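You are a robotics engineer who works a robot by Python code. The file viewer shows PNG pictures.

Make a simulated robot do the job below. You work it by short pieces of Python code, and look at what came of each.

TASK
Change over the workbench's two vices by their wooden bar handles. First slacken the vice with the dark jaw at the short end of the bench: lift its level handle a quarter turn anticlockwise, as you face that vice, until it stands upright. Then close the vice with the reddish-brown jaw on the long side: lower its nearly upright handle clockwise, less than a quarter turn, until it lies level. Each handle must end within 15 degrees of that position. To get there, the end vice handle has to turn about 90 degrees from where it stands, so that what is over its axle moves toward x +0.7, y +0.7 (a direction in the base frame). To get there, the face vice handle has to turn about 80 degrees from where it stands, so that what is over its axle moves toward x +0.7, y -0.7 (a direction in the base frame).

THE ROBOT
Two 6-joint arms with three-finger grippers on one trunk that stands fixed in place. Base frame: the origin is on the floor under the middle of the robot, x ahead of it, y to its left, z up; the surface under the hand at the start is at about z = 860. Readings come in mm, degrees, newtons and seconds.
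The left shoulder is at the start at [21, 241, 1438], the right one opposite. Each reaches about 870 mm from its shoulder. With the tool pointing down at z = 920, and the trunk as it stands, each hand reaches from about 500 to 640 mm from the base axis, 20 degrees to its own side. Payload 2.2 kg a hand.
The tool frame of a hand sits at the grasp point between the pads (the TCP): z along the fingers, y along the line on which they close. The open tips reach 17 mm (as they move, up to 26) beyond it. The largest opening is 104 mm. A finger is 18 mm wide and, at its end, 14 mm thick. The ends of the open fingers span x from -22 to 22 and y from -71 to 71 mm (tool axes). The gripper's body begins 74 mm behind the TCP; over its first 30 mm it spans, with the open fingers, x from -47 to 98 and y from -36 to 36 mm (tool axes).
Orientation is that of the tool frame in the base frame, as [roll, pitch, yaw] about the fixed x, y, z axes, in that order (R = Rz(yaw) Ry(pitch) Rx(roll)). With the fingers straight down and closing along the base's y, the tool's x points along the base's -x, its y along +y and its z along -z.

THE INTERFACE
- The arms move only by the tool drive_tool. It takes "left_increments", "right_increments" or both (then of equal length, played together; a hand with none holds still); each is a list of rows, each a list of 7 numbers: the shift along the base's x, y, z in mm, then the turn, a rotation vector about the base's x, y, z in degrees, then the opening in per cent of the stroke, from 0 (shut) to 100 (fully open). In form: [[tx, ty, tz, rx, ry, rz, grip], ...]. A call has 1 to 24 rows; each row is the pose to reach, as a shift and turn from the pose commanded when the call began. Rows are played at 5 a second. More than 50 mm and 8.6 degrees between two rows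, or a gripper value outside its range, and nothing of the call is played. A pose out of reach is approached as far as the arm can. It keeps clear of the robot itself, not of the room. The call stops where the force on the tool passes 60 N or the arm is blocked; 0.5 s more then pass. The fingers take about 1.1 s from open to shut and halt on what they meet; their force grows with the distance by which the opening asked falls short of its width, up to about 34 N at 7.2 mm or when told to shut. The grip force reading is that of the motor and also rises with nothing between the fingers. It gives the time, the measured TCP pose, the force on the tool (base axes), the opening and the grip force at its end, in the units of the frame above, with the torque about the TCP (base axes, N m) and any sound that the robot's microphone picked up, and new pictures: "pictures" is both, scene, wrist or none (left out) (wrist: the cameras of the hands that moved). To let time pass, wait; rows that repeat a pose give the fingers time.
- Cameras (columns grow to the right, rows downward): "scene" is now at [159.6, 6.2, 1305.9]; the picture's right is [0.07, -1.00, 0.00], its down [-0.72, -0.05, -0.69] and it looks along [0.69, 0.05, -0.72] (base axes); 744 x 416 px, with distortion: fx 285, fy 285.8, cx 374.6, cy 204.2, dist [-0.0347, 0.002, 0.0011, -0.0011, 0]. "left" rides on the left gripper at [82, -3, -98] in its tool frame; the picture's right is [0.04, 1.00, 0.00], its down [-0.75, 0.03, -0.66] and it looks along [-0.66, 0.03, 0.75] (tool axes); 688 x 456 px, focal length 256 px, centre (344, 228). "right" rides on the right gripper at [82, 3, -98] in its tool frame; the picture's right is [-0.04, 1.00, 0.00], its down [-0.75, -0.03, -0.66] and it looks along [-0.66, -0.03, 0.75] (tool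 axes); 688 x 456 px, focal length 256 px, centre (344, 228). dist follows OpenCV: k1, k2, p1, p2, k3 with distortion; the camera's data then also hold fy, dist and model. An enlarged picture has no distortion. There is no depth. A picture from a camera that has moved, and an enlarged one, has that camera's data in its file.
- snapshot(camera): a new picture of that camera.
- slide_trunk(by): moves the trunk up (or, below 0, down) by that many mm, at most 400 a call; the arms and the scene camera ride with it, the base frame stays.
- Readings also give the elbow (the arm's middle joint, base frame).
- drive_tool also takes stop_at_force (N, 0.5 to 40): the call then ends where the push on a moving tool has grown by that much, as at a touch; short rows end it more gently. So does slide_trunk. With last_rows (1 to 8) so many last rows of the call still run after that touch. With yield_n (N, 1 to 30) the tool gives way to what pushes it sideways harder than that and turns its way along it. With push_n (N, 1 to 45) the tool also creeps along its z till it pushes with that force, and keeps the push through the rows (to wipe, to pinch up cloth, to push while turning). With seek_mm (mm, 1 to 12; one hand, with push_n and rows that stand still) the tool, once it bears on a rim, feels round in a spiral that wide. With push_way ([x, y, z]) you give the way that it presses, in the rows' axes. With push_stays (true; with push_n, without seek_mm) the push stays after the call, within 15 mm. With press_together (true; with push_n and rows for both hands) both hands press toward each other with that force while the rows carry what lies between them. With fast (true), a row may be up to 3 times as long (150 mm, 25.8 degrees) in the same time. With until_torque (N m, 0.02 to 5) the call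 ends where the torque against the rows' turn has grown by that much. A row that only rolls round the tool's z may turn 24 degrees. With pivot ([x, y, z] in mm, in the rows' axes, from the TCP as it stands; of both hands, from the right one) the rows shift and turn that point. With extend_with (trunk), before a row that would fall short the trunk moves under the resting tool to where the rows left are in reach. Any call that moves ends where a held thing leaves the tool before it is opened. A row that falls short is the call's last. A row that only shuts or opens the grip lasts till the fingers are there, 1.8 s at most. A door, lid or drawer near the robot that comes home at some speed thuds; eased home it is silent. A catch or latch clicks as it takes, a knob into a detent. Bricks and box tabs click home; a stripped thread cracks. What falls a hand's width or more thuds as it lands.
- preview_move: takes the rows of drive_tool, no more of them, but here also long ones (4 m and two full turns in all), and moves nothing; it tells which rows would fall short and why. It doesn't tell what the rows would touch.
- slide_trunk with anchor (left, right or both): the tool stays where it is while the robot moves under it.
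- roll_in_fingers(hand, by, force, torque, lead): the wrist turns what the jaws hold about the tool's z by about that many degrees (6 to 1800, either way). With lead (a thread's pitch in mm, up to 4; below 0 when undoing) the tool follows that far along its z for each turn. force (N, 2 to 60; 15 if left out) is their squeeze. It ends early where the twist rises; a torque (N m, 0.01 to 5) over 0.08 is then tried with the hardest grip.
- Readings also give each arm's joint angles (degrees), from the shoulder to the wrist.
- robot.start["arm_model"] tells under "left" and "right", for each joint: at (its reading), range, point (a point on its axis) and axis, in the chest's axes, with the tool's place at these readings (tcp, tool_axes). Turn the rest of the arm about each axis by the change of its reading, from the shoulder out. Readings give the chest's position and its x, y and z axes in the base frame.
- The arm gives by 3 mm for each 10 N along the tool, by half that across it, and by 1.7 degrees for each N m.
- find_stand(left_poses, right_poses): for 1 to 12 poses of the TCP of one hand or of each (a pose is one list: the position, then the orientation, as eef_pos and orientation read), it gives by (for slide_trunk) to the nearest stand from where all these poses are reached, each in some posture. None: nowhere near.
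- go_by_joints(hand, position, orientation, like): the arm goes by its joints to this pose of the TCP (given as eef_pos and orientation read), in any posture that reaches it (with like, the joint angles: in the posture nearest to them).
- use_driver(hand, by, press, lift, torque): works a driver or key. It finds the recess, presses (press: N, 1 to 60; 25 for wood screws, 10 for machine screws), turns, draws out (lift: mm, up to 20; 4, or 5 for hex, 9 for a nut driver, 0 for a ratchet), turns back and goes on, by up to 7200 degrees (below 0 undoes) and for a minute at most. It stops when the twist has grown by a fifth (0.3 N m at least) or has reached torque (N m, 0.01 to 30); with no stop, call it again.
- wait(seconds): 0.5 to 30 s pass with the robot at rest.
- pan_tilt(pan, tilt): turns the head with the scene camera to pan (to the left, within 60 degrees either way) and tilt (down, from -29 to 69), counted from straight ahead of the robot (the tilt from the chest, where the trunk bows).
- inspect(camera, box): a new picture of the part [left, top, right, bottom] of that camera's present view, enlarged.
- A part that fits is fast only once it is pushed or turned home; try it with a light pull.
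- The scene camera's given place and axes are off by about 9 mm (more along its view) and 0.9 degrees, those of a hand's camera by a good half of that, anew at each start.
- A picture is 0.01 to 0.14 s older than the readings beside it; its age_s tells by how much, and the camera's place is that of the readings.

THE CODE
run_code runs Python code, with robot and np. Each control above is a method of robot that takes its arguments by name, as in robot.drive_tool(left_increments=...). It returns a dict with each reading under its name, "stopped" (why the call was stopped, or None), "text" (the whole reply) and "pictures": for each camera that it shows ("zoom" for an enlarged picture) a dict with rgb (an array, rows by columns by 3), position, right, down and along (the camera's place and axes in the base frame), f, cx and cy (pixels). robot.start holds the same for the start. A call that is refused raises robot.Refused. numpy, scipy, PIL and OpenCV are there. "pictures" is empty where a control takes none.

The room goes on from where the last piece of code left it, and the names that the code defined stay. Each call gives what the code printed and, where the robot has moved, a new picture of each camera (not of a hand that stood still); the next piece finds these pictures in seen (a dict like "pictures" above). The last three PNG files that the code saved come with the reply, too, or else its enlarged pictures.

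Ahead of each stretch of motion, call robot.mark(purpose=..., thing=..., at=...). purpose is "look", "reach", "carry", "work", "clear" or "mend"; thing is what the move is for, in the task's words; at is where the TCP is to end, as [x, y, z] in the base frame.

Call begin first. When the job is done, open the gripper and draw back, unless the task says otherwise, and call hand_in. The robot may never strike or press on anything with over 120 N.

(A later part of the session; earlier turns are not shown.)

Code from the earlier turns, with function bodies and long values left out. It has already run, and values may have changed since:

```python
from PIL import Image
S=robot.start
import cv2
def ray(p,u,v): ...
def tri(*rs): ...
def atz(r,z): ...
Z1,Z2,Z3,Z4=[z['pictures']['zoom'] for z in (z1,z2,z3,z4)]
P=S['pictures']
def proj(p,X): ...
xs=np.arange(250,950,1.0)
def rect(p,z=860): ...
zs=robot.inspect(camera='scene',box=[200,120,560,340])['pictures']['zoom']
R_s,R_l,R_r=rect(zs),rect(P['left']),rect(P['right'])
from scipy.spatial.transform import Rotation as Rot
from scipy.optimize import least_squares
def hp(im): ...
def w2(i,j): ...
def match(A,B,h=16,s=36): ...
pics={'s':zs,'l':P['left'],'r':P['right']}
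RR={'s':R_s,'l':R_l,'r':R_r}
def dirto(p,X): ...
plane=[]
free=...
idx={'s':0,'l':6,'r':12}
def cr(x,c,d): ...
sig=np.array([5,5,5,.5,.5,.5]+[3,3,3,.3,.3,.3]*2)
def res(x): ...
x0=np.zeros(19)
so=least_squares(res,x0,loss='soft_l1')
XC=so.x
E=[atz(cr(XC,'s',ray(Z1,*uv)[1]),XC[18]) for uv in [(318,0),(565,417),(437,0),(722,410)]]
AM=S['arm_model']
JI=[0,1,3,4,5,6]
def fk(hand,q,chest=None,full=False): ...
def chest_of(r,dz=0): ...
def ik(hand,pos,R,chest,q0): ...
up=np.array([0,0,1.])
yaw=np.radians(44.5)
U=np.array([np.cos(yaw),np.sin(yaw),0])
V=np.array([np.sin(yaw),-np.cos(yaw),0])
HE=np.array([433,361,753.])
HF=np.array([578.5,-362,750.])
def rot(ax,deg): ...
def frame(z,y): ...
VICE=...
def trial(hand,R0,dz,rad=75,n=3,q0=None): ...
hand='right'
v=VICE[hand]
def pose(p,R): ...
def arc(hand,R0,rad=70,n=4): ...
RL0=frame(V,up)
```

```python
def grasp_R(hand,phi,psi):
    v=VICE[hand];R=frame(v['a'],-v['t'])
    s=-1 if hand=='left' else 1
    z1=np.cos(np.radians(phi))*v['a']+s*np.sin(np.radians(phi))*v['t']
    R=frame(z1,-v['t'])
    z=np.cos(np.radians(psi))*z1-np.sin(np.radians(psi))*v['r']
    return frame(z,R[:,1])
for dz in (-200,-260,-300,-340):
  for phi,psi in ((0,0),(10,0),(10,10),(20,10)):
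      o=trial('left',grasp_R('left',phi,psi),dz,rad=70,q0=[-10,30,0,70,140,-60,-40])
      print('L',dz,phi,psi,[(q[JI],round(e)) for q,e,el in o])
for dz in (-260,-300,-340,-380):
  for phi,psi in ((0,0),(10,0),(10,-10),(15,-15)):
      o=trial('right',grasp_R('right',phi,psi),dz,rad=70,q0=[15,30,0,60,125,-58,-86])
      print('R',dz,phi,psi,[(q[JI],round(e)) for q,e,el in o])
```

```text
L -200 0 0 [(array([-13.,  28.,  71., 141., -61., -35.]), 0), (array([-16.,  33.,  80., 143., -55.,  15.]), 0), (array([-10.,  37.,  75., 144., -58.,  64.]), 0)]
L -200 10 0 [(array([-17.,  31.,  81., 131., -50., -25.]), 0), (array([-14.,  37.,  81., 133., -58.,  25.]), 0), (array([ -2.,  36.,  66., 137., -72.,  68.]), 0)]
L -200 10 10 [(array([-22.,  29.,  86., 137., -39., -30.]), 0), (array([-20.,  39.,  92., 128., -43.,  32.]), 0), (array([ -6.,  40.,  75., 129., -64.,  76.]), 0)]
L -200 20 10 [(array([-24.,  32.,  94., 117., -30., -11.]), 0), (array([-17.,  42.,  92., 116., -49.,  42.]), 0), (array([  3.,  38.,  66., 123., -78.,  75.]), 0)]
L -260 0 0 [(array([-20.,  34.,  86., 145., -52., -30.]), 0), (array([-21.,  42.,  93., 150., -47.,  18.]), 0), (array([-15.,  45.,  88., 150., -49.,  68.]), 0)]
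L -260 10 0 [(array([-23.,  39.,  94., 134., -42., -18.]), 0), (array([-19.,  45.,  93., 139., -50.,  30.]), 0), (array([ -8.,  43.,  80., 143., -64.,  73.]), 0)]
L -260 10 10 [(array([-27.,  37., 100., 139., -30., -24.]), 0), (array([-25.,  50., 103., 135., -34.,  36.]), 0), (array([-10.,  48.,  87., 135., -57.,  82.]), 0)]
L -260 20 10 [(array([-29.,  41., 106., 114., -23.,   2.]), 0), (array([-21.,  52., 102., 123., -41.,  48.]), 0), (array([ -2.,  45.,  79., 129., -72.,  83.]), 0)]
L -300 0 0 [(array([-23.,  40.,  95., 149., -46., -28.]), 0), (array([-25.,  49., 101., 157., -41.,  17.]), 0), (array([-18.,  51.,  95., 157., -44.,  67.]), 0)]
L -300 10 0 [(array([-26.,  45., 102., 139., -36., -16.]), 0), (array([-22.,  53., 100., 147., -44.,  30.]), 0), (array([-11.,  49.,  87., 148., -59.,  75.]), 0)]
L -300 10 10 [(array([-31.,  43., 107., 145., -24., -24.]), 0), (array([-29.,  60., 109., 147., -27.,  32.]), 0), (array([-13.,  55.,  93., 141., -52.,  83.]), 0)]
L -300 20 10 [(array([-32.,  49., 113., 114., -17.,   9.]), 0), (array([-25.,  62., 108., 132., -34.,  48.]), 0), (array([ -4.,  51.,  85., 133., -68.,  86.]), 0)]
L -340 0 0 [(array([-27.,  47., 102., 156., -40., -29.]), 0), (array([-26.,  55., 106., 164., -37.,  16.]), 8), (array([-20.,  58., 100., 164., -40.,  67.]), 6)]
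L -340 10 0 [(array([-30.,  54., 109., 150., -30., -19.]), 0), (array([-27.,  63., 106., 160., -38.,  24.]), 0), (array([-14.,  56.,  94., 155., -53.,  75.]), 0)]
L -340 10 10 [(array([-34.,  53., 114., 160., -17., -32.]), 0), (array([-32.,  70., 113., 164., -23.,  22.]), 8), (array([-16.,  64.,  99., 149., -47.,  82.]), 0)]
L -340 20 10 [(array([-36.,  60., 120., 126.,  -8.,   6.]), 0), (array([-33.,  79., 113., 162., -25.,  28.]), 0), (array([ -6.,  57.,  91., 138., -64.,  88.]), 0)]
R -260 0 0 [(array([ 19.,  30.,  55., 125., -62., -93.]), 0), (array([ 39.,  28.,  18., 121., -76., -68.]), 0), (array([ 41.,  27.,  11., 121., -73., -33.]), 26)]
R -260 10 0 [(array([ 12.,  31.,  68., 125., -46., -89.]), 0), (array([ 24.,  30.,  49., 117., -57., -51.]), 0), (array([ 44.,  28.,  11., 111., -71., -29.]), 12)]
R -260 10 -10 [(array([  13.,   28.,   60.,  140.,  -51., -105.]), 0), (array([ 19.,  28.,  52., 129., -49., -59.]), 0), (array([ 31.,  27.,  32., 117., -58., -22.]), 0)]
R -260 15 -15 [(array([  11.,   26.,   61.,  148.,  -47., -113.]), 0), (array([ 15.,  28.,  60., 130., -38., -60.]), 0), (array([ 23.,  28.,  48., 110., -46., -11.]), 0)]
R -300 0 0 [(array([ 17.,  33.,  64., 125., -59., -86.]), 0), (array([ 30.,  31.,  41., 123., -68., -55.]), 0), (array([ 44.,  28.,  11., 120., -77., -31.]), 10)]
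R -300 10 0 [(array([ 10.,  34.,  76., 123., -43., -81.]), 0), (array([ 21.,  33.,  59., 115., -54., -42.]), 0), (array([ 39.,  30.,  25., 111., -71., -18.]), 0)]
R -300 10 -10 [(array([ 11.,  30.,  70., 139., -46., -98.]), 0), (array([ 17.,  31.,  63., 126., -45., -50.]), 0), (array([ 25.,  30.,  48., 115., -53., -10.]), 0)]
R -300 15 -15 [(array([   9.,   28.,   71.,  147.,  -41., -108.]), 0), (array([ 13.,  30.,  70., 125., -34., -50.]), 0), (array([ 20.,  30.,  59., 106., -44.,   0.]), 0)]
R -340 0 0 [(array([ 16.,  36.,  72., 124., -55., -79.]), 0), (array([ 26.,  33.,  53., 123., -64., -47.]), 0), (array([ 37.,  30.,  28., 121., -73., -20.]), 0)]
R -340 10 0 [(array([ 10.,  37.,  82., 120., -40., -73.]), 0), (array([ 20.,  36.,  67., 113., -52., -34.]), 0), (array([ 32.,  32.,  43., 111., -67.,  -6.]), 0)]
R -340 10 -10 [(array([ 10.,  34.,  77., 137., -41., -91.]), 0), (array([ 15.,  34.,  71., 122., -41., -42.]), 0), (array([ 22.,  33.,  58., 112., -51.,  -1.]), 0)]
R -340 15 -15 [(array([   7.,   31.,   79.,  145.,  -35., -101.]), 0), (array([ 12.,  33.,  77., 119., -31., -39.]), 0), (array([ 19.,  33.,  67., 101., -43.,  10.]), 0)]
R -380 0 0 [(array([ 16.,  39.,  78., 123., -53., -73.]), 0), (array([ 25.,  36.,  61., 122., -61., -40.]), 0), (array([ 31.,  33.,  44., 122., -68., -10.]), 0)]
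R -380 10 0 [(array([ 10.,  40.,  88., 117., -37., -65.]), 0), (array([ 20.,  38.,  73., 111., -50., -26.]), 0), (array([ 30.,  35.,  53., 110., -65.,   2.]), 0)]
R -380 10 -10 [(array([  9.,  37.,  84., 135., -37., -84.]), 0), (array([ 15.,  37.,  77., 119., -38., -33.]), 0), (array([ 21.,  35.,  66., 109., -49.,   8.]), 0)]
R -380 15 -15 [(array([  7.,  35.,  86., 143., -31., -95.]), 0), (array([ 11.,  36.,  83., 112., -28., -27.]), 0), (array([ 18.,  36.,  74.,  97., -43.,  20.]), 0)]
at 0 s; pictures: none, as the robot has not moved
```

```python
RG={'left':grasp_R('left',10,0),'right':grasp_R('right',10,-10)}
RAD=70
def cur(r,h): return np.array(r[h+'_eef_pos'],float),Rot.from_euler('xyz',r[h+'_orientation'],degrees=True).as_matrix()
def rows_to(p0,R0,p1,R1,g0,g1,n,ease=True):
    rv=np.degrees(Rot.from_matrix(R1@R0.T).as_rotvec());out=[]
    for i in range(1,n+1):
        s=i/n
        if ease: s=0.5*s+0.5*(3*s*s-2*s**3)
        out.append([float(x) for x in np.r_[(p1-p0)*s,rv*s,g0+(g1-g0)*s]])
    return out
rows={}
for h in ('left','right'):
    v=VICE[h];g=v['H']+v['r']*RAD;pre=g-80*RG[h][:,2]+[0,0,300]
    p0,R0=cur(S,h);rows[h]=rows_to(p0,R0,pre,RG[h],100,65,18)
    print(h,g,pre,np.array(rows[h][-1]))
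    q=S[h+'_joint angles']
    for r in rows[h]:
        q,e=ik(h,p0+r[:3],Rot.from_rotvec(np.radians(r[3:6])).as_matrix()@R0,chest_of(S),q);print('  ',q[JI],round(e))
    ax=np.cross(v['r'],v['t']);Q=rot(ax,v['ang'])
    for back in (0,50,100):
        q,e=ik(h,v['H']+Q@v['r']*RAD-back*(Q@RG[h])[:,2],Q@RG[h],chest_of(S,-300),q);print(' retreat',q[JI],round(e))
print(robot.preview_move(left_increments=rows['left'],right_increments=rows['right'])['text'])
```

```text
left [383. 312. 753.] [ 328.  368. 1067.] [-151.  151.   40.  -76.  -31.   37.   65.]
   [  21.   -2.   95.    1. -115.    2.] 0
   [  19.    1.   98.    7. -115.    5.] 0
   [  17.    5.  101.   15. -113.   10.] 0
   [  15.   10.  104.   24. -111.   14.] 0
   [  11.   15.  106.   33. -106.   19.] 0
   [   8.   21.  108.   43. -100.   24.] 0
   [  3.  28. 110.  52. -91.  28.] 0
   [ -2.  35. 111.  62. -81.  30.] 0
   [ -7.  42. 112.  71. -70.  31.] 0
   [-14.  49. 112.  80. -58.  29.] 0
   [-20.  55. 111.  92. -46.  23.] 0
   [-26.  60. 110. 107. -37.  13.] 0
   [-31.  63. 109. 126. -31.  -2.] 0
   [-36.  65. 108. 146. -29. -19.] 0
   [-39.  66. 106. 162. -31. -33.] 0
   [-38.  63. 103. 164. -36. -35.] 7
   [-37.  60. 100. 164. -40. -35.] 14
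   [-36.  58.  98. 164. -44. -35.] 20
 retreat [-11.  49.  87. 148. -59.  75.] 0
 retreat [-17.  56.  84. 159. -62.  67.] 0
 retreat [-19.  60.  78. 164. -70.  63.] 7
right [ 587. -371.  819.] [ 521. -414. 1108.] [ -13. -180.  124.   36.  -92.   17.   65.]
   [  28.    0.   77.    2. -102.   -0.] 0
   [  25.    2.   82.    5. -100.   -1.] 0
   [ 23.   5.  86.   9. -98.  -1.] 0
   [ 20.   8.  90.  14. -94.  -2.] 0
   [ 17.  11.  94.  20. -89.  -2.] 0
   [ 13.  15.  97.  27. -83.  -2.] 0
   [ 10.  20. 100.  34. -75.  -2.] 0
   [  6.  25. 101.  41. -66.  -4.] 0
   [  3.  29. 101.  49. -57.  -7.] 0
   [ -0.  33. 100.  58. -47. -13.] 0
   [ -2.  37.  98.  70. -38. -23.] 0
   [ -4.  39.  96.  86. -32. -37.] 0
   [ -5.  40.  93. 105. -29. -56.] 0
   [ -5.  40.  89. 123. -31. -74.] 0
   [ -4.  40.  85. 137. -34. -88.] 0
   [ -3.  40.  81. 145. -39. -97.] 0
   [  -2.   39.   78.  151.  -43. -102.] 0
   [  -1.   39.   75.  154.  -47. -106.] 0
 retreat [ 25.  30.  48. 115. -53. -10.] 0
 retreat [ 17.  36.  57. 121. -52.  -8.] 0
 retreat [  9.  42.  63. 129. -52.  -9.] 0
left hand would fall short: row 16, 17, 18 (row 16: joint 4 at its end (1 is at the shoulder); short by 8.0 mm and 3.0 degrees; another posture of the arm reaches the last pose; with extend_with the robot looks for a place from which the rows are in reach)
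at 0 s; pictures: scene
```

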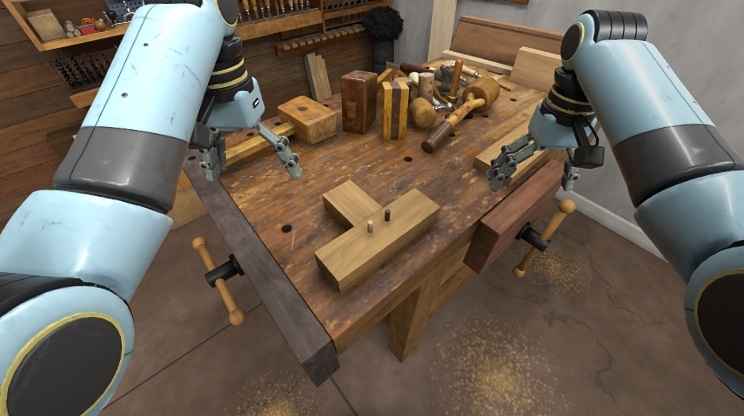

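```python
def full(h,R0,dz,so=70,rb=80):
    v=VICE[h];ax=np.cross(v['r'],v['t']);g=v['H']+v['r']*RAD
    q=[-10,30,0,70,140,-60,-40] if h=='left' else [15,30,0,60,125,-58,-86]
    ps=[(g-so*R0[:,2],R0)]+[(v['H']+rot(ax,t)@v['r']*RAD,rot(ax,t)@R0) for t in np.linspace(0,v['ang']+3,3)]
    ps.append((ps[-1][0]-rb*ps[-1][1][:,2],ps[-1][1]));o=[]
    for p,R in ps:
        q,e=ik(h,p,R,chest_of(S,dz),q);o.append((q[[3,4,5]],round(e)))
    return o
for dz in (-240,-270):
    for phi,psi in ((10,0),(15,0),(20,0),(15,-10)): print('L',dz,phi,psi,full('left',grasp_R('left',phi,psi),dz))
    for phi,psi in ((10,-10),(15,-10),(15,-15)): print('R',dz,phi,psi,full('right',grasp_R('right',phi,psi),dz))
```

```text
L -240 10 0 [(array([ 91., 153., -46.]), 0), (array([ 90., 133., -45.]), 0), (array([ 89., 137., -53.]), 0), (array([ 75., 141., -67.]), 0), (array([ 69., 151., -75.]), 0)]
L -240 15 0 [(array([ 96., 151., -40.]), 0), (array([ 94., 126., -41.]), 0), (array([ 89., 132., -56.]), 0), (array([ 70., 137., -75.]), 0), (array([ 62., 145., -83.]), 0)]
L -240 20 0 [(array([101., 149., -33.]), 0), (array([ 97., 117., -39.]), 0), (array([ 89., 127., -59.]), 0), (array([ 65., 134., -82.]), 0), (array([ 54., 139., -92.]), 0)]
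L -240 15 -10 [(array([ 87., 141., -55.]), 0), (array([ 87., 123., -55.]), 0), (array([ 79., 134., -71.]), 0), (array([ 61., 143., -82.]), 0), (array([ 48., 146., -94.]), 0)]
R -240 10 -10 [(array([ 60., 149., -56.]), 0), (array([ 55., 140., -54.]), 0), (array([ 45., 130., -52.]), 0), (array([ 11., 118., -64.]), 2), (array([  2., 120., -76.]), 15)]
R -240 15 -10 [(array([ 67., 153., -48.]), 0), (array([ 61., 142., -46.]), 0), (array([ 54., 125., -44.]), 0), (array([ 26., 111., -58.]), 0), (array([ 49., 118., -56.]), 0)]
R -240 15 -15 [(array([ 61., 157., -53.]), 0), (array([ 56., 149., -51.]), 0), (array([ 55., 132., -41.]), 0), (array([ 38., 112., -49.]), 0), (array([ 58., 119., -46.]), 0)]
L -270 10 0 [(array([ 97., 162., -42.]), 0), (array([ 96., 135., -41.]), 0), (array([ 95., 141., -49.]), 0), (array([ 81., 144., -63.]), 0), (array([ 75., 157., -70.]), 0)]
L -270 15 0 [(array([102., 163., -35.]), 0), (array([100., 128., -37.]), 0), (array([ 95., 136., -52.]), 0), (array([ 76., 140., -71.]), 0), (array([ 69., 150., -79.]), 0)]
L -270 20 0 [(array([106., 164., -29.]), 2), (array([103., 119., -35.]), 0), (array([ 94., 130., -55.]), 0), (array([ 71., 137., -79.]), 0), (array([ 61., 144., -88.]), 0)]
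L -270 15 -10 [(array([ 93., 148., -51.]), 0), (array([ 93., 126., -52.]), 0), (array([ 85., 137., -67.]), 0), (array([ 69., 146., -78.]), 0), (array([ 57., 151., -89.]), 0)]
R -270 10 -10 [(array([ 67., 151., -51.]), 0), (array([ 63., 140., -50.]), 0), (array([ 55., 128., -48.]), 0), (array([ 35., 116., -57.]), 0), (array([ 52., 125., -56.]), 0)]
R -270 15 -10 [(array([ 74., 154., -43.]), 0), (array([ 68., 141., -42.]), 0), (array([ 62., 121., -41.]), 0), (array([ 41., 109., -55.]), 0), (array([ 58., 118., -53.]), 0)]
R -270 15 -15 [(array([ 69., 159., -48.]), 0), (array([ 64., 148., -46.]), 0), (array([ 63., 128., -37.]), 0), (array([ 49., 108., -47.]), 0), (array([ 66., 118., -44.]), 0)]
at 0 s; pictures: none, as the robot has not moved
```

```python
DZ=-280
RG={'left':grasp_R('left',12,-10),'right':grasp_R('right',12,-10)}
PRE={}
for h in ('left','right'):
    v=VICE[h];g=v['H']+v['r']*RAD;PRE[h]=g-75*RG[h][:,2]+[0,0,-DZ]
    p0,R0=cur(S,h);rows[h]=rows_to(p0,R0,PRE[h],RG[h],100,65,18)
    print(h,PRE[h],full(h,RG[h],DZ,75))
pv=robot.preview_move(left_increments=rows['left'],right_increments=rows['right'])['text'];print(pv)
if 'would fall short' not in pv:
    robot.mark(purpose='reach',thing='handle of the end vice with the dark jaw',at=[float(x) for x in PRE['left']])
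    r=robot.drive_tool(left_increments=rows['left'],right_increments=rows['right']);print(r['text'])
```

```text
left [ 342.  373. 1048.] [(array([ 92., 153., -53.]), 0), (array([ 93., 130., -52.]), 0), (array([ 87., 141., -64.]), 0), (array([ 74., 149., -72.]), 0), (array([ 65., 156., -82.]), 0)]
right [ 523. -409. 1089.] [(array([ 73., 153., -47.]), 0), (array([ 67., 140., -45.]), 0), (array([ 60., 124., -44.]), 0), (array([ 42., 112., -55.]), 0), (array([ 57., 122., -54.]), 0)]
every row is in reach
time: 4.2
left_eef_pos: [339.7, 371.7, 1047.9]
left_orientation: [-101.9, -2.2, -145.2]
left_contact_force: [-0.5, 0.7, 0.1]
left_wrist_torque: [0.01, 0.01, 0.01]
left_grip_width: 67.0
left_grasp_force: 0.0
left_joint angles: [-30.0, 56.6, 0.0, 92.3, 152.9, -52.3, -25.2]
left_elbow: [-48.5, 529.2, 1259.8]
right_eef_pos: [525.1, -410.2, 1088.9]
right_orientation: [50.4, 77.7, 82.1]
right_contact_force: [0.5, 0.3, 0.3]
right_wrist_torque: [0.01, 0.04, 0.02]
right_grip_width: 67.0
right_grasp_force: 0.1
right_joint angles: [0.2, 36.1, 0.0, 72.3, 152.9, -46.8, -108.4]
right_elbow: [49.1, -444.0, 1163.0]
left joints allow a turn about the tool's z of: [140.0, -190.0]
right joints allow a turn about the tool's z of: [280.0, -60.0]
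trunk travel left (down, up): [-630.0, 112.0]
chest position: [2.4, 0.4, 1437.7]
chest axes: [[1.0, 0.0, -0.0028], [0.0, 1.0, 0.0], [0.0028, 0.0, 1.0]]
head pan, tilt: [3.9, 46.3]
at 4 s; pictures: scene, right, left
```

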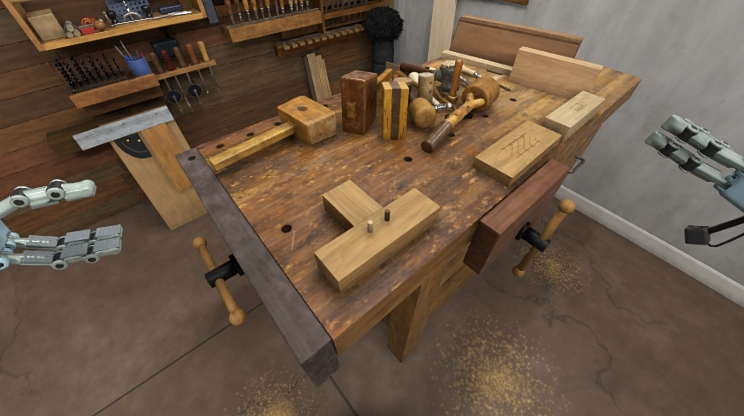

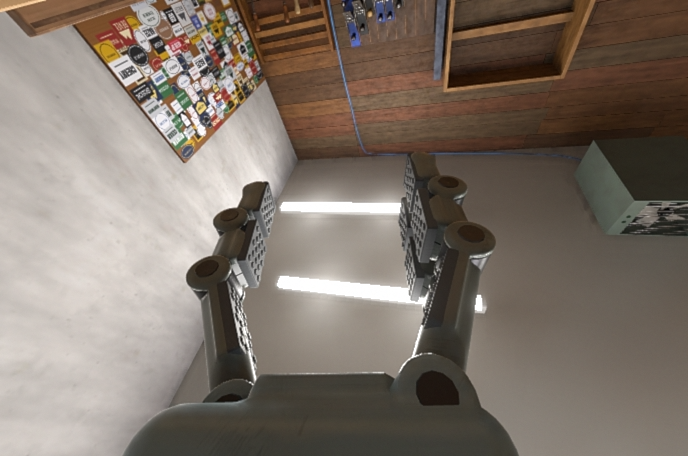

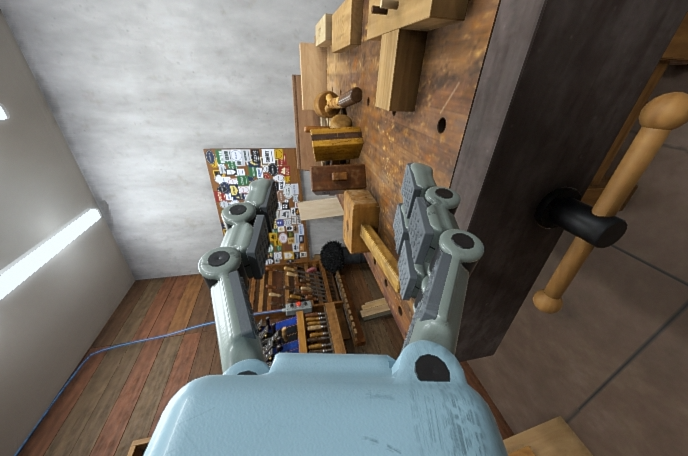

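```python
np.set_printoptions(precision=1,suppress=True,linewidth=200)
seen1=dict(seen)
def camR(p): return np.stack([p['right'],p['down'],p['along']],1)
def fix(p,c,x=None):
    x=XC if x is None else x
    k=idx[c];C0=camR(pics[c]);C=camR(p)
    dp=C@C0.T@x[k:k+3];dr=Rot.from_rotvec(np.radians(C@C0.T@x[k+3:k+6])).as_matrix()
    q=dict(p);q['position']=np.array(p['position'])+dp
    for a in ('right','down','along'): q[a]=dr@np.array(p[a])
    return q
L1=fix(seen1['left'],'l')
print(proj(L1,np.array([HE-113*U,HE,HE+113*U,atz(ray(fix(P['left'],'l'),331,126.5),XC[18])])))
print(tri(ray(L1,665,111),ray(fix(Z1,'s'),401,332)))
print(tri(ray(L1,547,300),ray(fix(Z1,'s'),270,80),ray(fix(Z3,'l'),432,374)))
print(tri(ray(L1,441.5,125),ray(fix(Z1,'s'),571,29),ray(fix(P['left'],'l'),331,126.5)))
```

```text
[[666.6 100.7]
 [594.8 215.7]
 [547.9 290.8]
 [444.5 119.8]]
(array([356.9, 287. , 745.4]), [1.9, 1.9])
(array([518.2, 449.2, 746.4]), [6.0, 2.4, 3.9])
(array([490.6, 201.6, 863.5]), [4.9, 2.4, 2.6])
at 4 s; pictures: none, as the robot has not moved
```

```python
robot.mark(purpose='reach',thing='handle of the end vice with the dark jaw',at=[float(x) for x in PRE['left']+[0,0,DZ]])
r=robot.slide_trunk(by=DZ);print(r['text'])
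```

```text
time: 8.2
left_eef_pos: [340.7, 372.1, 769.3]
left_orientation: [-101.8, -2.1, -145.1]
left_contact_force: [0.2, 0.1, 0.1]
left_wrist_torque: [0.02, -0.02, 0.0]
left_grip_width: 67.0
left_grasp_force: 0.2
left_joint angles: [-31.0, 60.1, 0.0, 94.7, 159.9, -50.8, -31.4]
left_elbow: [-34.4, 539.0, 1001.6]
right_eef_pos: [525.0, -408.7, 809.9]
right_orientation: [50.6, 77.7, 82.4]
right_contact_force: [-0.2, -0.6, -0.2]
right_wrist_torque: [-0.01, -0.02, 0.01]
right_grip_width: 67.0
right_grasp_force: 0.1
right_joint angles: [0.1, 38.2, 0.0, 76.8, 157.3, -45.2, -110.7]
right_elbow: [49.7, -452.3, 884.6]
trunk travel left (down, up): [-350.0, 392.0]
chest position: [21.0, -0.1, 1159.0]
chest axes: [[0.9966, 0.0, -0.083], [0.0, 1.0, 0.0], [0.083, 0.0, 0.9966]]
head pan, tilt: [3.9, 46.3]
at 8 s; pictures: scene, right, left
```

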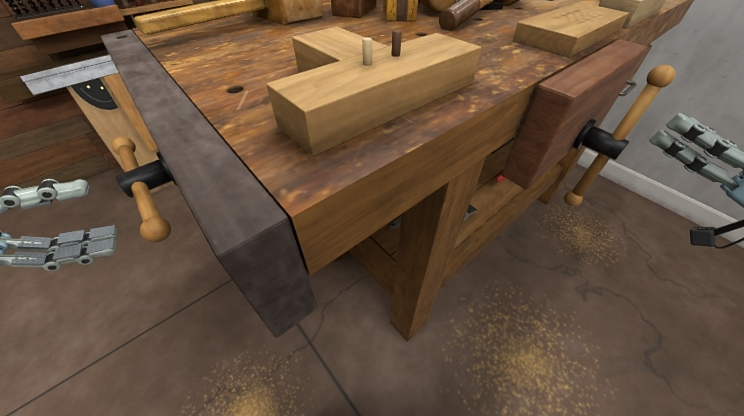

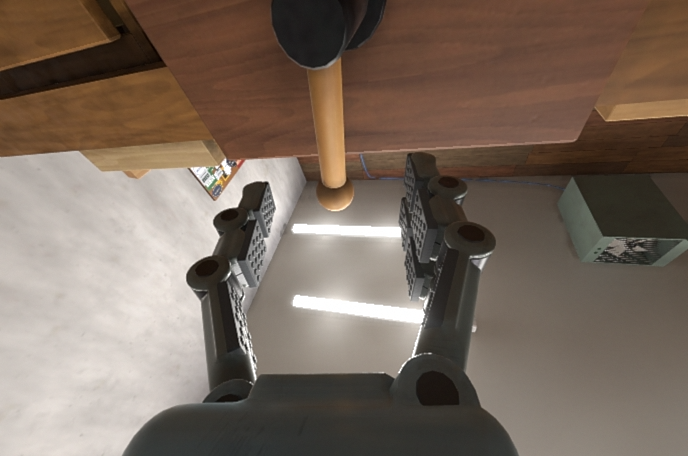

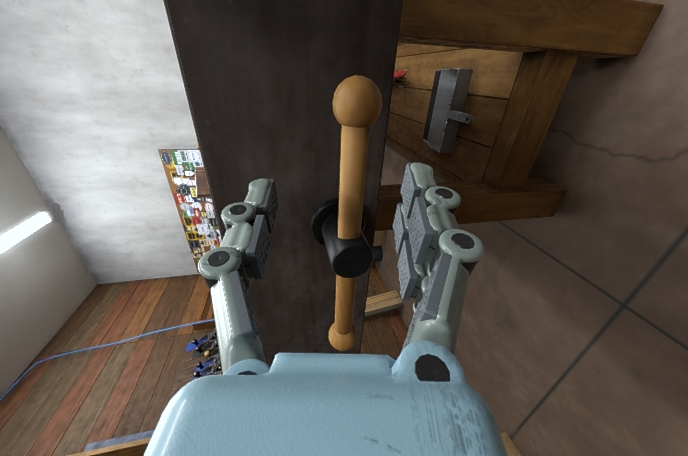

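```python
seen2=dict(seen);r2=r
Y1=robot.inspect(camera='scene',box=[60,125,220,255])['pictures']['zoom']
Y2=robot.inspect(camera='scene',box=[550,55,700,215])['pictures']['zoom']
Y3=robot.inspect(camera='left',box=[200,60,500,360])['pictures']['zoom']
for i,p in enumerate((Y1,Y2,Y3)): Image.fromarray(p['rgb']).save(f'y{i}.png')
```

```text
at 8 s; pictures: y0.png, y1.png, y2.png
```

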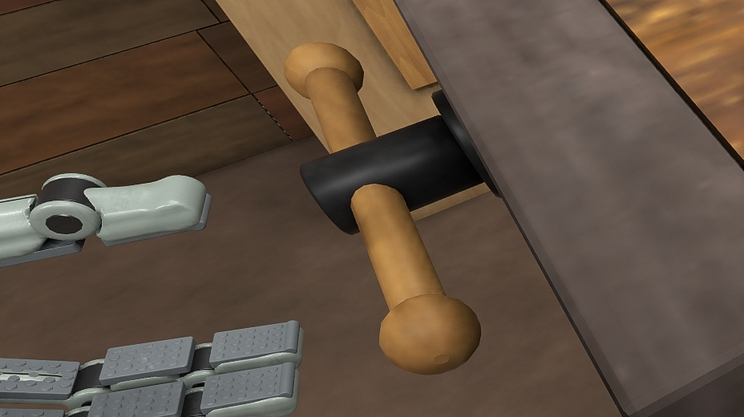

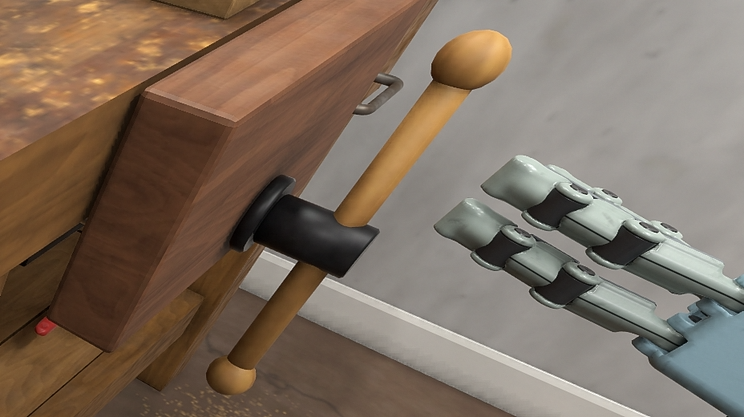

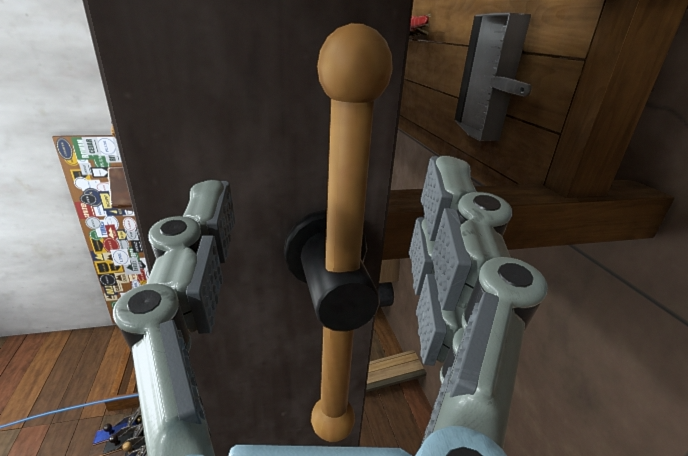

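```python
obs={'En':[('s',Z1,401,332),('l',seen1['left'],665,111),('s',Y1,431,334),('l',Y3,355,64)],
'Ef':[('s',Z1,270,80),('l',Z3,432,374),('l',seen1['left'],547,300),('s',Y1,325,71),('l',Y3,333,420)],
'Ft':[('s',Z2,463,92),('r',Z4,224,376),('s',Y2,471,61),('r',seen2['right'],335,193)],
'Fl':[('s',Z2,294,314),('r',Z4,436,92),('s',Y2,231,375)],
'hole':[('s',Z1,571,29),('l',P['left'],331,126.5),('l',seen1['left'],441.5,125),('s',seen2['scene'],235,89.5)],
'Fc':[('s',Z2,227,187),('r',P['right'],361,93),('s',Y2,233,124)]}
names=list(obs)
def res2(x):
    r=list(x[:18]/sig)+[(x[18]-860)/5]
    for a,da,b,db in plane[::8]:
        r+=list((atz(cr(x,a,da),x[18])-atz(cr(x,b,db),x[18]))[:2]/1.5)
    for i,n in enumerate(names):
        X=x[19+3*i:22+3*i]
        for c,p,u,v in obs[n]:
            o,d=ray(fix(p,c,x),u,v);r+=list(np.cross(X-o,d)/1.0)
        if n=='hole': r.append((X[2]-x[18])/.5)
    return np.array(r)
x0=np.r_[XC,np.concatenate([tri(*[ray(fix(p,c),u,v) for c,p,u,v in obs[n]])[0] for n in names])]
so=least_squares(res2,x0);X2=so.x
print(X2[:19])
K={}
for n in names:
    K[n],e=tri(*[ray(fix(p,c,X2),u,v) for c,p,u,v in obs[n]]);print(n,K[n],e)
d=K['Ef']-K['En'];print('end',(K['Ef']+K['En'])/2,np.linalg.norm(d),np.degrees(np.arctan2(d[1],d[0])),np.degrees(np.arcsin(d[2]/np.linalg.norm(d))))
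d=K['Ft']-K['Fl'];print('face',(K['Ft']+K['Fl'])/2,np.linalg.norm(d),np.degrees(np.arctan2(d@V,d[2])),d@U)
E=[atz(ray(fix(Z1,'s',X2),*uv),X2[18]) for uv in [(318,0),(565,417),(437,0),(722,410)]]
print(E,[np.degrees(np.arctan2(*(E[i]-E[i+1])[1::-1])) for i in (0,2)])
for h,ns in (('left',('En','Ef')),('right',('Ft','Fl'))):
    p,R=cur(r,h);print(h,[R.T@(K[n]-p) for n in ns])
```

```text
[ -5.8   0.9  -2.6  -0.2   0.4   0.5  -0.2   2.8   3.6  -0.1  -0.2   0.2   3.6   4.9  -1.8   0.   -0.1  -0.  860. ]
En [352.5 291.2 745.5] [0.4, 0.9, 0.2, 0.6]
Ef [515.7 455.3 745.3] [0.8, 0.8, 1.1, 0.8, 1.8]
Ft [ 597.1 -377.5  860.2] [0.3, 0.9, 0.4, 0.8]
Fl [ 570.2 -350.8  632.1] [0.5, 0.6, 0.2]
hole [490.4 207.2 859.9] [0.5, 0.2, 0.2, 0.4]
Fc [ 511.6 -215.   857.2] [0.2, 0.3, 0.2]
end [434.1 373.3 745.4] 231.37194831423525 45.14958711764067 -0.056356113866526635
face [ 583.7 -364.2  746.1] 231.2234404181034 9.438991496723062 0.5177855832447534
[array([499.1, 362.9, 860. ]), array([281.5, 147.9, 860. ]), array([504.8, 292.5, 860. ]), array([289.7,  81.1, 860. ])] [np.float64(44.66472993884538), np.float64(44.502128926331444)]
left [array([35.7,  9.6, 76.7]), array([-191.8,   10.1,   34.7])]
right [array([-40.5,  -4. ,  84. ]), array([187.2,  -5. ,  43.9])]
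at 8 s; pictures: none, as the robot has not moved
```

```python
yaw=np.radians(44.8)
U=np.array([np.cos(yaw),np.sin(yaw),0]);V=np.array([np.sin(yaw),-np.cos(yaw),0])
HE=(K['Ef']+K['En'])/2;HF=(K['Ft']+K['Fl'])/2;tl=np.radians(9.7)
VICE={'left':dict(H=HE,a=V,r=-U,t=up,ang=90),'right':dict(H=HF,a=U,r=np.cos(tl)*up+np.sin(tl)*V,t=np.cos(tl)*V-np.sin(tl)*up,ang=80.3)}
RG={'left':grasp_R('left',12,-10),'right':grasp_R('right',12,-10)}
ok=True
for h in ('left','right'):
    v=VICE[h];ax=np.cross(v['r'],v['t']);q=r[h+'_joint angles']
    for t in np.linspace(0,v['ang'],5):
        Q=rot(ax,t);q,e=ik(h,v['H']+Q@v['r']*RAD,Q@RG[h],chest_of(r),q);print(h,t,q[JI],round(e));ok&=e<1
    q,e=ik(h,v['H']+Q@v['r']*RAD-80*(Q@RG[h])[:,2],Q@RG[h],chest_of(r),q);print('back',q[JI],round(e))
h='left';v=VICE[h];g=v['H']+v['r']*RAD;p0,R0=cur(r,h)
rw=rows_to(p0,R0,g,RG[h],65,50,7)
rw.append(rw[-1][:6]+[0.])
pv=robot.preview_move(left_increments=rw)['text'];print(pv,rw[-1])
if ok and 'would fall short' not in pv:
    robot.mark(purpose='reach',thing='handle of the end vice with the dark jaw',at=[float(x) for x in g])
    r=robot.drive_tool(left_increments=rw);print(r['text'])
```

```text
left 0.0 [-17.3  44.7  92.3 134.9 -52.1 -14.7] 0
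left 22.5 [-15.1  46.2  90.5 139.8 -58.2   5.8] 0
left 45.0 [-11.5  46.   86.6 144.6 -64.4  26.1] 0
left 67.5 [ -7.1  44.5  80.9 148.6 -69.6  46.5] 0
left 90.0 [ -2.7  42.2  74.3 151.9 -73.2  66.6] 0
back [ -5.1  47.2  63.9 158.2 -84.3  61.6] 0
right 0.0 [  12.9   29.8   69.1  141.7  -45.1 -103. ] 0
right 20.075 [ 15.3  30.6  67.1 134.9 -42.6 -77.7] 0
right 40.15 [ 18.8  30.9  62.6 126.8 -43.6 -52.8] 0
right 60.224999999999994 [ 23.2  30.6  55.8 119.6 -47.6 -30.6] 0
right 80.3 [ 28.3  29.9  46.5 114.3 -53.8 -12.1] 0
back [ 15.   39.3  59.7 125.  -52.3  -9.9] 0
every row is in reach [43.71880521402551, -48.17003944438437, -23.903417960523598, 0.03647119644386667, -0.012294466558590803, 0.11342180751814267, 0.0]
time: 11.2
left_eef_pos: [387.0, 319.5, 745.6]
left_orientation: [-101.9, -1.4, -145.2]
left_contact_force: [6.3, -6.7, 1.7]
left_wrist_torque: [0.17, -0.23, 0.0]
left_grip_width: 13.3
left_grasp_force: 30.6
left_joint angles: [-17.3, 44.5, 0.0, 92.8, 134.2, -51.8, -14.8]
left_elbow: [-21.4, 481.5, 922.3]
right_eef_pos: [523.8, -410.3, 808.5]
right_orientation: [50.8, 77.6, 82.5]
right_contact_force: [-0.6, 1.0, 0.5]
right_wrist_torque: [-0.05, 0.0, -0.01]
right_grip_width: 67.0
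right_grasp_force: 0.1
right_joint angles: [0.1, 38.1, 0.0, 76.6, 157.2, -45.3, -110.7]
right_elbow: [49.7, -452.3, 884.6]
left joints allow a turn about the tool's z of: [150.0, -180.0]
trunk travel left (down, up): [-350.0, 392.0]
chest position: [21.7, -0.7, 1158.7]
chest axes: [[0.9965, -0.0005, -0.0834], [0.0005, 1.0, 0.0006], [0.0834, -0.0006, 0.9965]]
head pan, tilt: [3.9, 46.3]
at 11 s; pictures: scene, left
```

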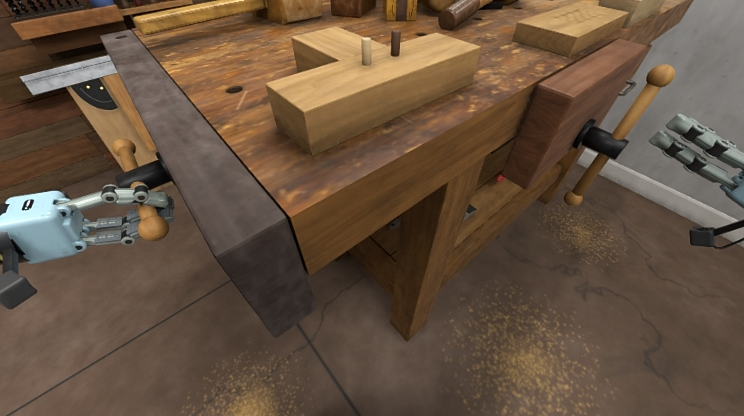

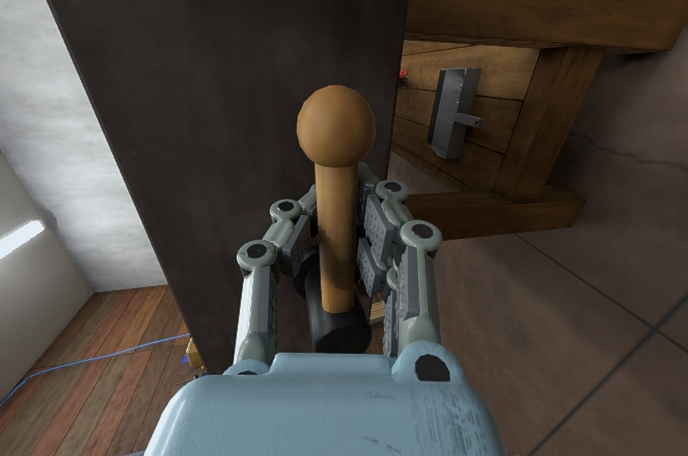

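```python
def arc_rows(h,p,ang,n,extra=np.zeros(3),grip=0.):
    v=VICE[h];ax=np.cross(v['r'],v['t']);out=[]
    for i in range(1,n+1):
        s=i/n;s2=0.6*s+0.4*(3*s*s-2*s**3);t=ang*s2
        d=rot(ax,t)@(p-v['H'])-(p-v['H'])+extra*min(1,3*s)
        out.append([float(x) for x in np.r_[d,ax*t,grip]])
    return out
rw=arc_rows('left',g,90,16,extra=2.5*V)
print(robot.preview_move(left_increments=rw)['text'])
robot.mark(purpose='work',thing='handle of the end vice with the dark jaw',at=[float(x) for x in g+rw[-1][:3]])
r=robot.drive_tool(left_increments=rw,stop_at_force=40);print(r['text'])
```

```text
every row is in reach
time: 16.0
left_eef_pos: [437.8, 369.1, 815.2]
left_orientation: [-1.7, -80.0, 124.2]
left_contact_force: [6.6, -4.5, 3.6]
left_wrist_torque: [0.16, -0.04, 0.02]
left_grip_width: 10.3
left_grasp_force: 29.6
left_joint angles: [-2.4, 41.7, 0.0, 74.6, 151.3, -73.0, 66.8]
left_elbow: [42.3, 468.6, 898.4]
right_eef_pos: [524.8, -409.9, 808.8]
right_orientation: [50.9, 77.6, 82.6]
right_contact_force: [-0.5, 0.6, 0.1]
right_wrist_torque: [0.0, 0.01, 0.0]
right_grip_width: 67.0
right_grasp_force: 0.0
right_joint angles: [0.2, 38.2, 0.0, 76.5, 157.2, -45.4, -110.6]
right_elbow: [49.7, -452.3, 884.6]
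left joints allow a turn about the tool's z of: [230.0, -100.0]
trunk travel left (down, up): [-350.0, 392.0]
chest position: [21.8, -0.6, 1158.7]
chest axes: [[0.9965, 0.0001, -0.0835], [-0.0001, 1.0, 0.0007], [0.0835, -0.0007, 0.9965]]
head pan, tilt: [3.9, 46.3]
at 16 s; pictures: scene, left
```

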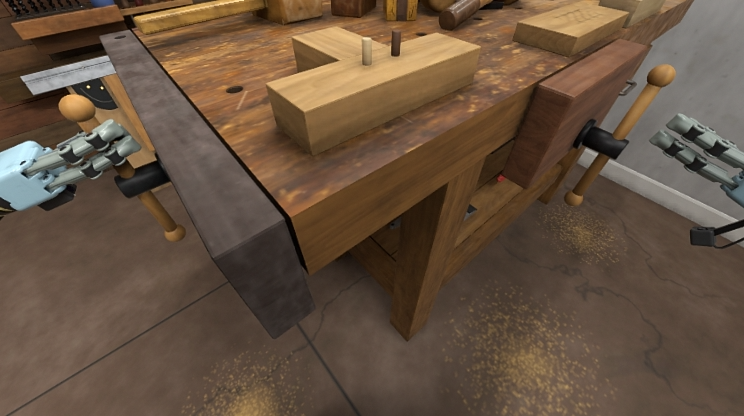

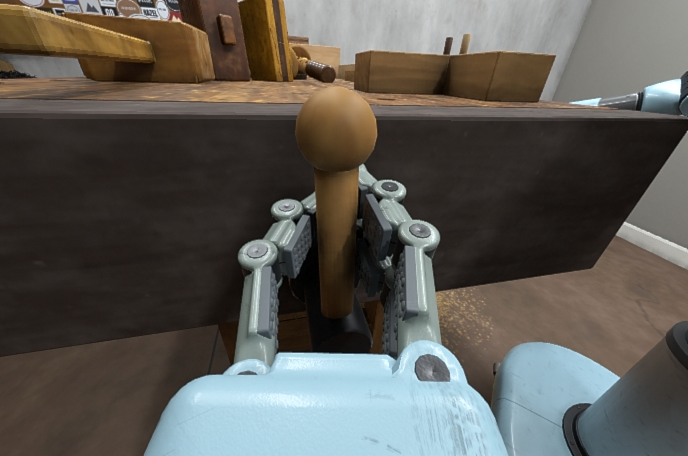

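```python
def onplane(rr,H,n):
    o,d=rr;return o+d*((H-o)@n)/(d@n)
sc=fix(seen['scene'],'s',X2)
a=onplane(ray(sc,77,108),HE-1.5*V,V);b=onplane(ray(sc,175,233),HE-1.5*V,V)
lean=np.degrees(np.arctan2((a-b)@U,(a-b)[2]));print(a,b,np.linalg.norm(a-b),lean)
if abs(lean)<5:
    p0,R0=cur(r,'left');back=-85*R0[:,2]
    rw=[[0,0,0,0,0,0,55.]]+rows_to(p0,R0,p0+back,R0,55,100,7)
    pv=robot.preview_move(left_increments=rw)['text'];print(pv)
    if 'would fall short' not in pv:
        robot.mark(purpose='clear',thing='handle of the end vice with the dark jaw',at=[float(x) for x in p0+back])
        r=robot.drive_tool(left_increments=rw);print(r['text'])
```

```text
[432.3 373.6 862.5] [425.7 367.1 635.4] 227.26092382872767 2.3422106568290237
every row is in reach
time: 19.4
left_eef_pos: [391.6, 441.6, 800.6]
left_orientation: [-0.5, -79.9, 123.3]
left_contact_force: [-0.3, -0.2, 0.4]
left_wrist_torque: [0.0, 0.0, -0.03]
left_grip_width: 104.1
left_grasp_force: 0.1
left_joint angles: [-5.1, 47.3, 0.0, 63.5, 158.2, -84.7, 61.4]
left_elbow: [31.0, 493.5, 921.1]
right_eef_pos: [524.4, -409.5, 809.3]
right_orientation: [50.7, 77.7, 82.4]
right_contact_force: [0.4, -0.6, -0.5]
right_wrist_torque: [0.0, -0.02, -0.03]
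right_grip_width: 67.0
right_grasp_force: 0.0
right_joint angles: [0.2, 38.2, 0.0, 76.5, 157.2, -45.4, -110.6]
right_elbow: [49.7, -452.3, 884.6]
left joints allow a turn about the tool's z of: [230.0, -110.0]
trunk travel left (down, up): [-351.0, 391.0]
chest position: [21.9, 0.1, 1158.7]
chest axes: [[0.9965, 0.0, -0.0831], [0.0, 1.0, 0.0], [0.0831, 0.0, 0.9965]]
head pan, tilt: [3.9, 46.3]
at 19 s; pictures: scene, left
```

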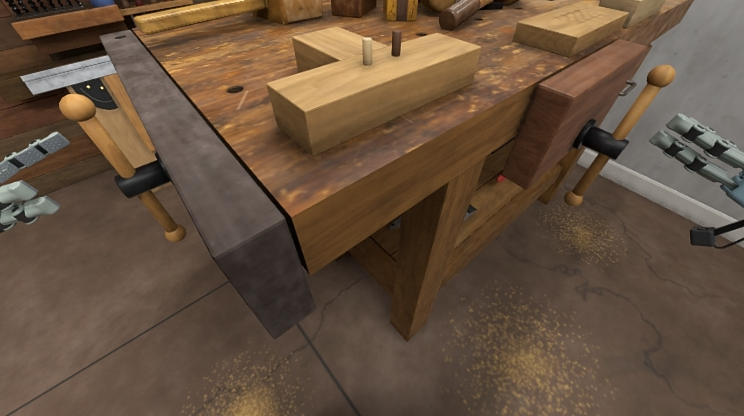

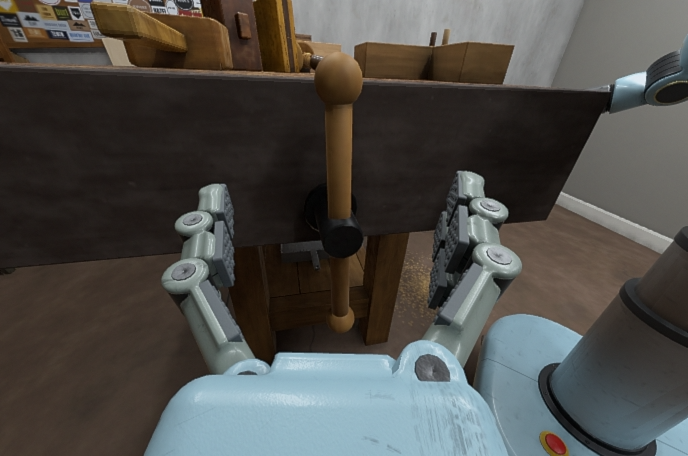

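```python
h='right';v=VICE[h];g=v['H']+v['r']*RAD;p0,R0=cur(r,h)
rw=rows_to(p0,R0,g,RG[h],65,50,7)
rw.append(rw[-1][:6]+[0.])
pv=robot.preview_move(right_increments=rw)['text'];print(pv,rw[-1],g)
if 'would fall short' not in pv:
    robot.mark(purpose='reach',thing='handle of the face vice with the reddish-brown jaw',at=[float(x) for x in g])
    r=robot.drive_tool(right_increments=rw);print(r['text'])
```

```text
every row is in reach [67.58632707316474, 36.9589989827067, 5.824289341248914, 0.051805599363829974, -0.08610018288254974, 0.26073968208003606, 0.0] [ 592.  -372.5  815.1]
time: 22.5
left_eef_pos: [391.9, 441.7, 800.2]
left_orientation: [-0.2, -80.0, 123.1]
left_contact_force: [0.0, -0.2, 0.2]
left_wrist_torque: [-0.02, -0.01, 0.02]
left_grip_width: 104.1
left_grasp_force: 0.0
left_joint angles: [-5.2, 47.3, 0.0, 63.6, 158.2, -84.7, 61.4]
left_elbow: [32.9, 492.4, 923.7]
right_eef_pos: [594.2, -370.0, 813.8]
right_orientation: [48.3, 78.1, 80.2]
right_contact_force: [8.1, 2.4, -0.4]
right_wrist_torque: [-0.36, -0.16, 0.06]
right_grip_width: 14.4
right_grasp_force: 30.1
right_joint angles: [12.8, 29.5, 0.0, 69.4, 141.7, -44.8, -103.8]
right_elbow: [112.5, -409.2, 868.5]
right joints allow a turn about the tool's z of: [270.0, -70.0]
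trunk travel left (down, up): [-351.0, 391.0]
chest position: [22.9, -0.0, 1157.0]
chest axes: [[0.9965, 0.0006, -0.0839], [-0.0006, 1.0, -0.0003], [0.0839, 0.0004, 0.9965]]
head pan, tilt: [3.9, 46.3]
at 22 s; pictures: scene, right
```

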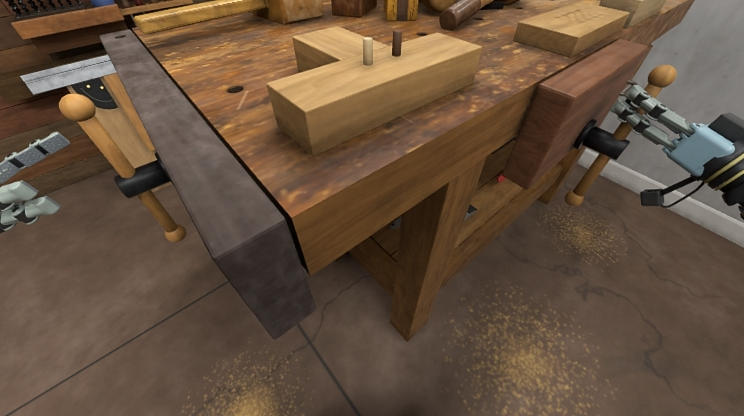

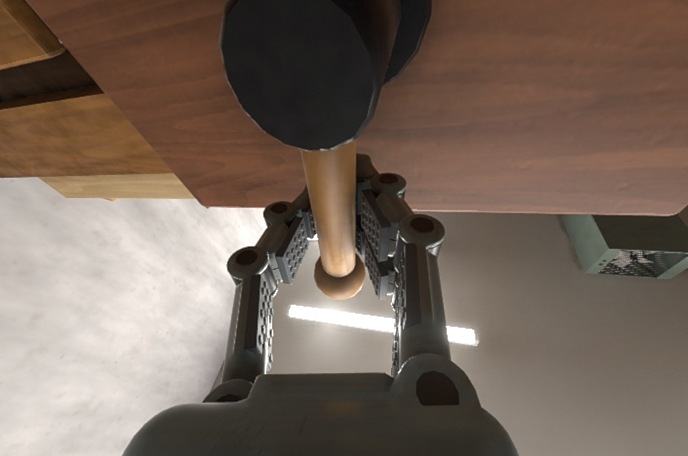

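```python
rw=arc_rows('right',g,80,15,extra=3.5*U)
pv=robot.preview_move(right_increments=rw)['text'];print(pv,rw[-1])
if 'would fall short' not in pv:
    robot.mark(purpose='work',thing='handle of the face vice with the reddish-brown jaw',at=[float(x) for x in g+rw[-1][:3]])
    r=robot.drive_tool(right_increments=rw,stop_at_force=40);print(r['text'])
```

```text
every row is in reach [43.49657948873819, -38.8341916383212, -68.63272536802039, 56.76565892292167, 56.37073679708756, 0.0, 0.0]
time: 26.9
left_eef_pos: [392.1, 441.8, 798.8]
left_orientation: [-0.1, -80.1, 122.8]
left_contact_force: [-0.4, 0.0, -0.2]
left_wrist_torque: [0.01, 0.02, 0.01]
left_grip_width: 104.1
left_grasp_force: 0.1
left_joint angles: [-5.2, 47.3, 0.0, 63.6, 158.2, -84.7, 61.4]
left_elbow: [33.2, 493.6, 923.0]
right_eef_pos: [640.5, -406.5, 746.6]
right_orientation: [101.1, 2.7, 125.4]
right_contact_force: [14.8, 3.7, -0.3]
right_wrist_torque: [-0.12, -0.31, 0.2]
right_grip_width: 11.8
right_grasp_force: 27.4
right_joint angles: [29.3, 29.0, 0.0, 45.7, 114.2, -54.0, -13.4]
right_elbow: [193.8, -406.9, 899.3]
right joints allow a turn about the tool's z of: [180.0, -160.0]
trunk travel left (down, up): [-351.0, 391.0]
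chest position: [23.5, 0.3, 1158.4]
chest axes: [[0.9964, 0.0, -0.0845], [0.0, 1.0, -0.0004], [0.0845, 0.0004, 0.9964]]
head pan, tilt: [3.9, 46.3]
at 27 s; pictures: scene, right
```

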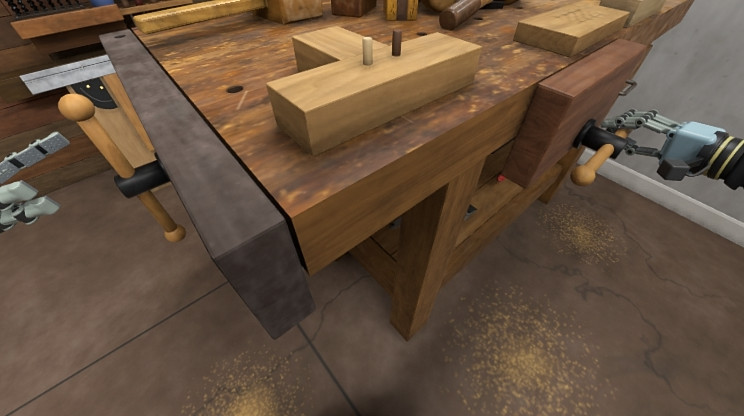

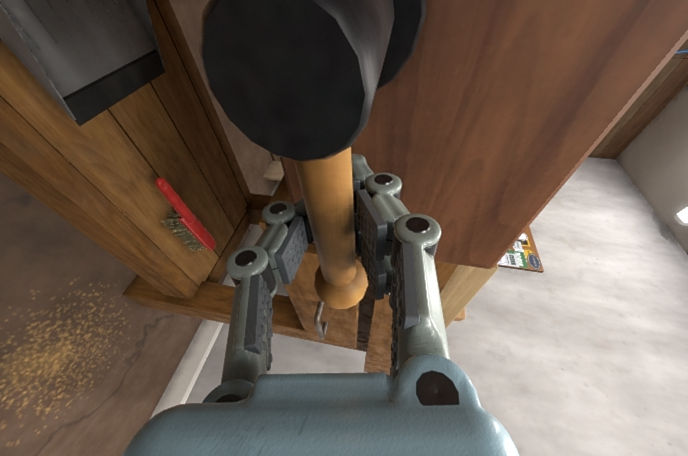

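```python
sc=fix(seen['scene'],'s',X2)
ts=np.arange(-30,30,.5)
pts=np.array([HF+2*U-115.6*(np.cos(np.radians(t))*V+np.sin(np.radians(t))*up) for t in ts])
e=np.linalg.norm(proj(sc,pts)-[583,175],axis=1);lean=ts[e.argmin()];print(lean,e.min())
if abs(lean)<5:
    p0,R0=cur(r,'right');back=-85*R0[:,2]
    rw=[[0,0,0,0,0,0,55.]]+rows_to(p0,R0,p0+back,R0,55,100,7)
    pv=robot.preview_move(right_increments=rw)['text'];print(pv)
    if 'would fall short' not in pv:
        robot.mark(purpose='clear',thing='handle of the face vice with the reddish-brown jaw',at=[float(x) for x in p0+back])
        r=robot.drive_tool(right_increments=rw);print(r['text'])
```

```text
1.0 0.39544058299799206
every row is in reach
time: 30.2
left_eef_pos: [391.2, 440.0, 800.1]
left_orientation: [-0.6, -80.0, 123.3]
left_contact_force: [-0.7, 0.1, -0.1]
left_wrist_torque: [-0.02, 0.01, 0.0]
left_grip_width: 104.1
left_grasp_force: 0.1
left_joint angles: [-5.1, 47.2, 0.0, 63.5, 158.2, -84.7, 61.4]
left_elbow: [30.7, 493.5, 924.5]
right_eef_pos: [567.3, -458.0, 762.7]
right_orientation: [102.0, 2.1, 125.0]
right_contact_force: [0.0, 0.7, -0.5]
right_wrist_torque: [0.0, -0.02, -0.01]
right_grip_width: 103.9
right_grasp_force: 0.0
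right_joint angles: [14.1, 39.6, 0.0, 60.9, 125.3, -51.6, -9.5]
right_elbow: [111.4, -461.1, 898.5]
right joints allow a turn about the tool's z of: [180.0, -160.0]
trunk travel left (down, up): [-351.0, 391.0]
chest position: [21.9, 0.1, 1158.5]
chest axes: [[0.9965, 0.0001, -0.083], [-0.0001, 1.0, 0.0], [0.083, 0.0, 0.9965]]
head pan, tilt: [3.9, 46.3]
at 30 s; pictures: scene, right
```

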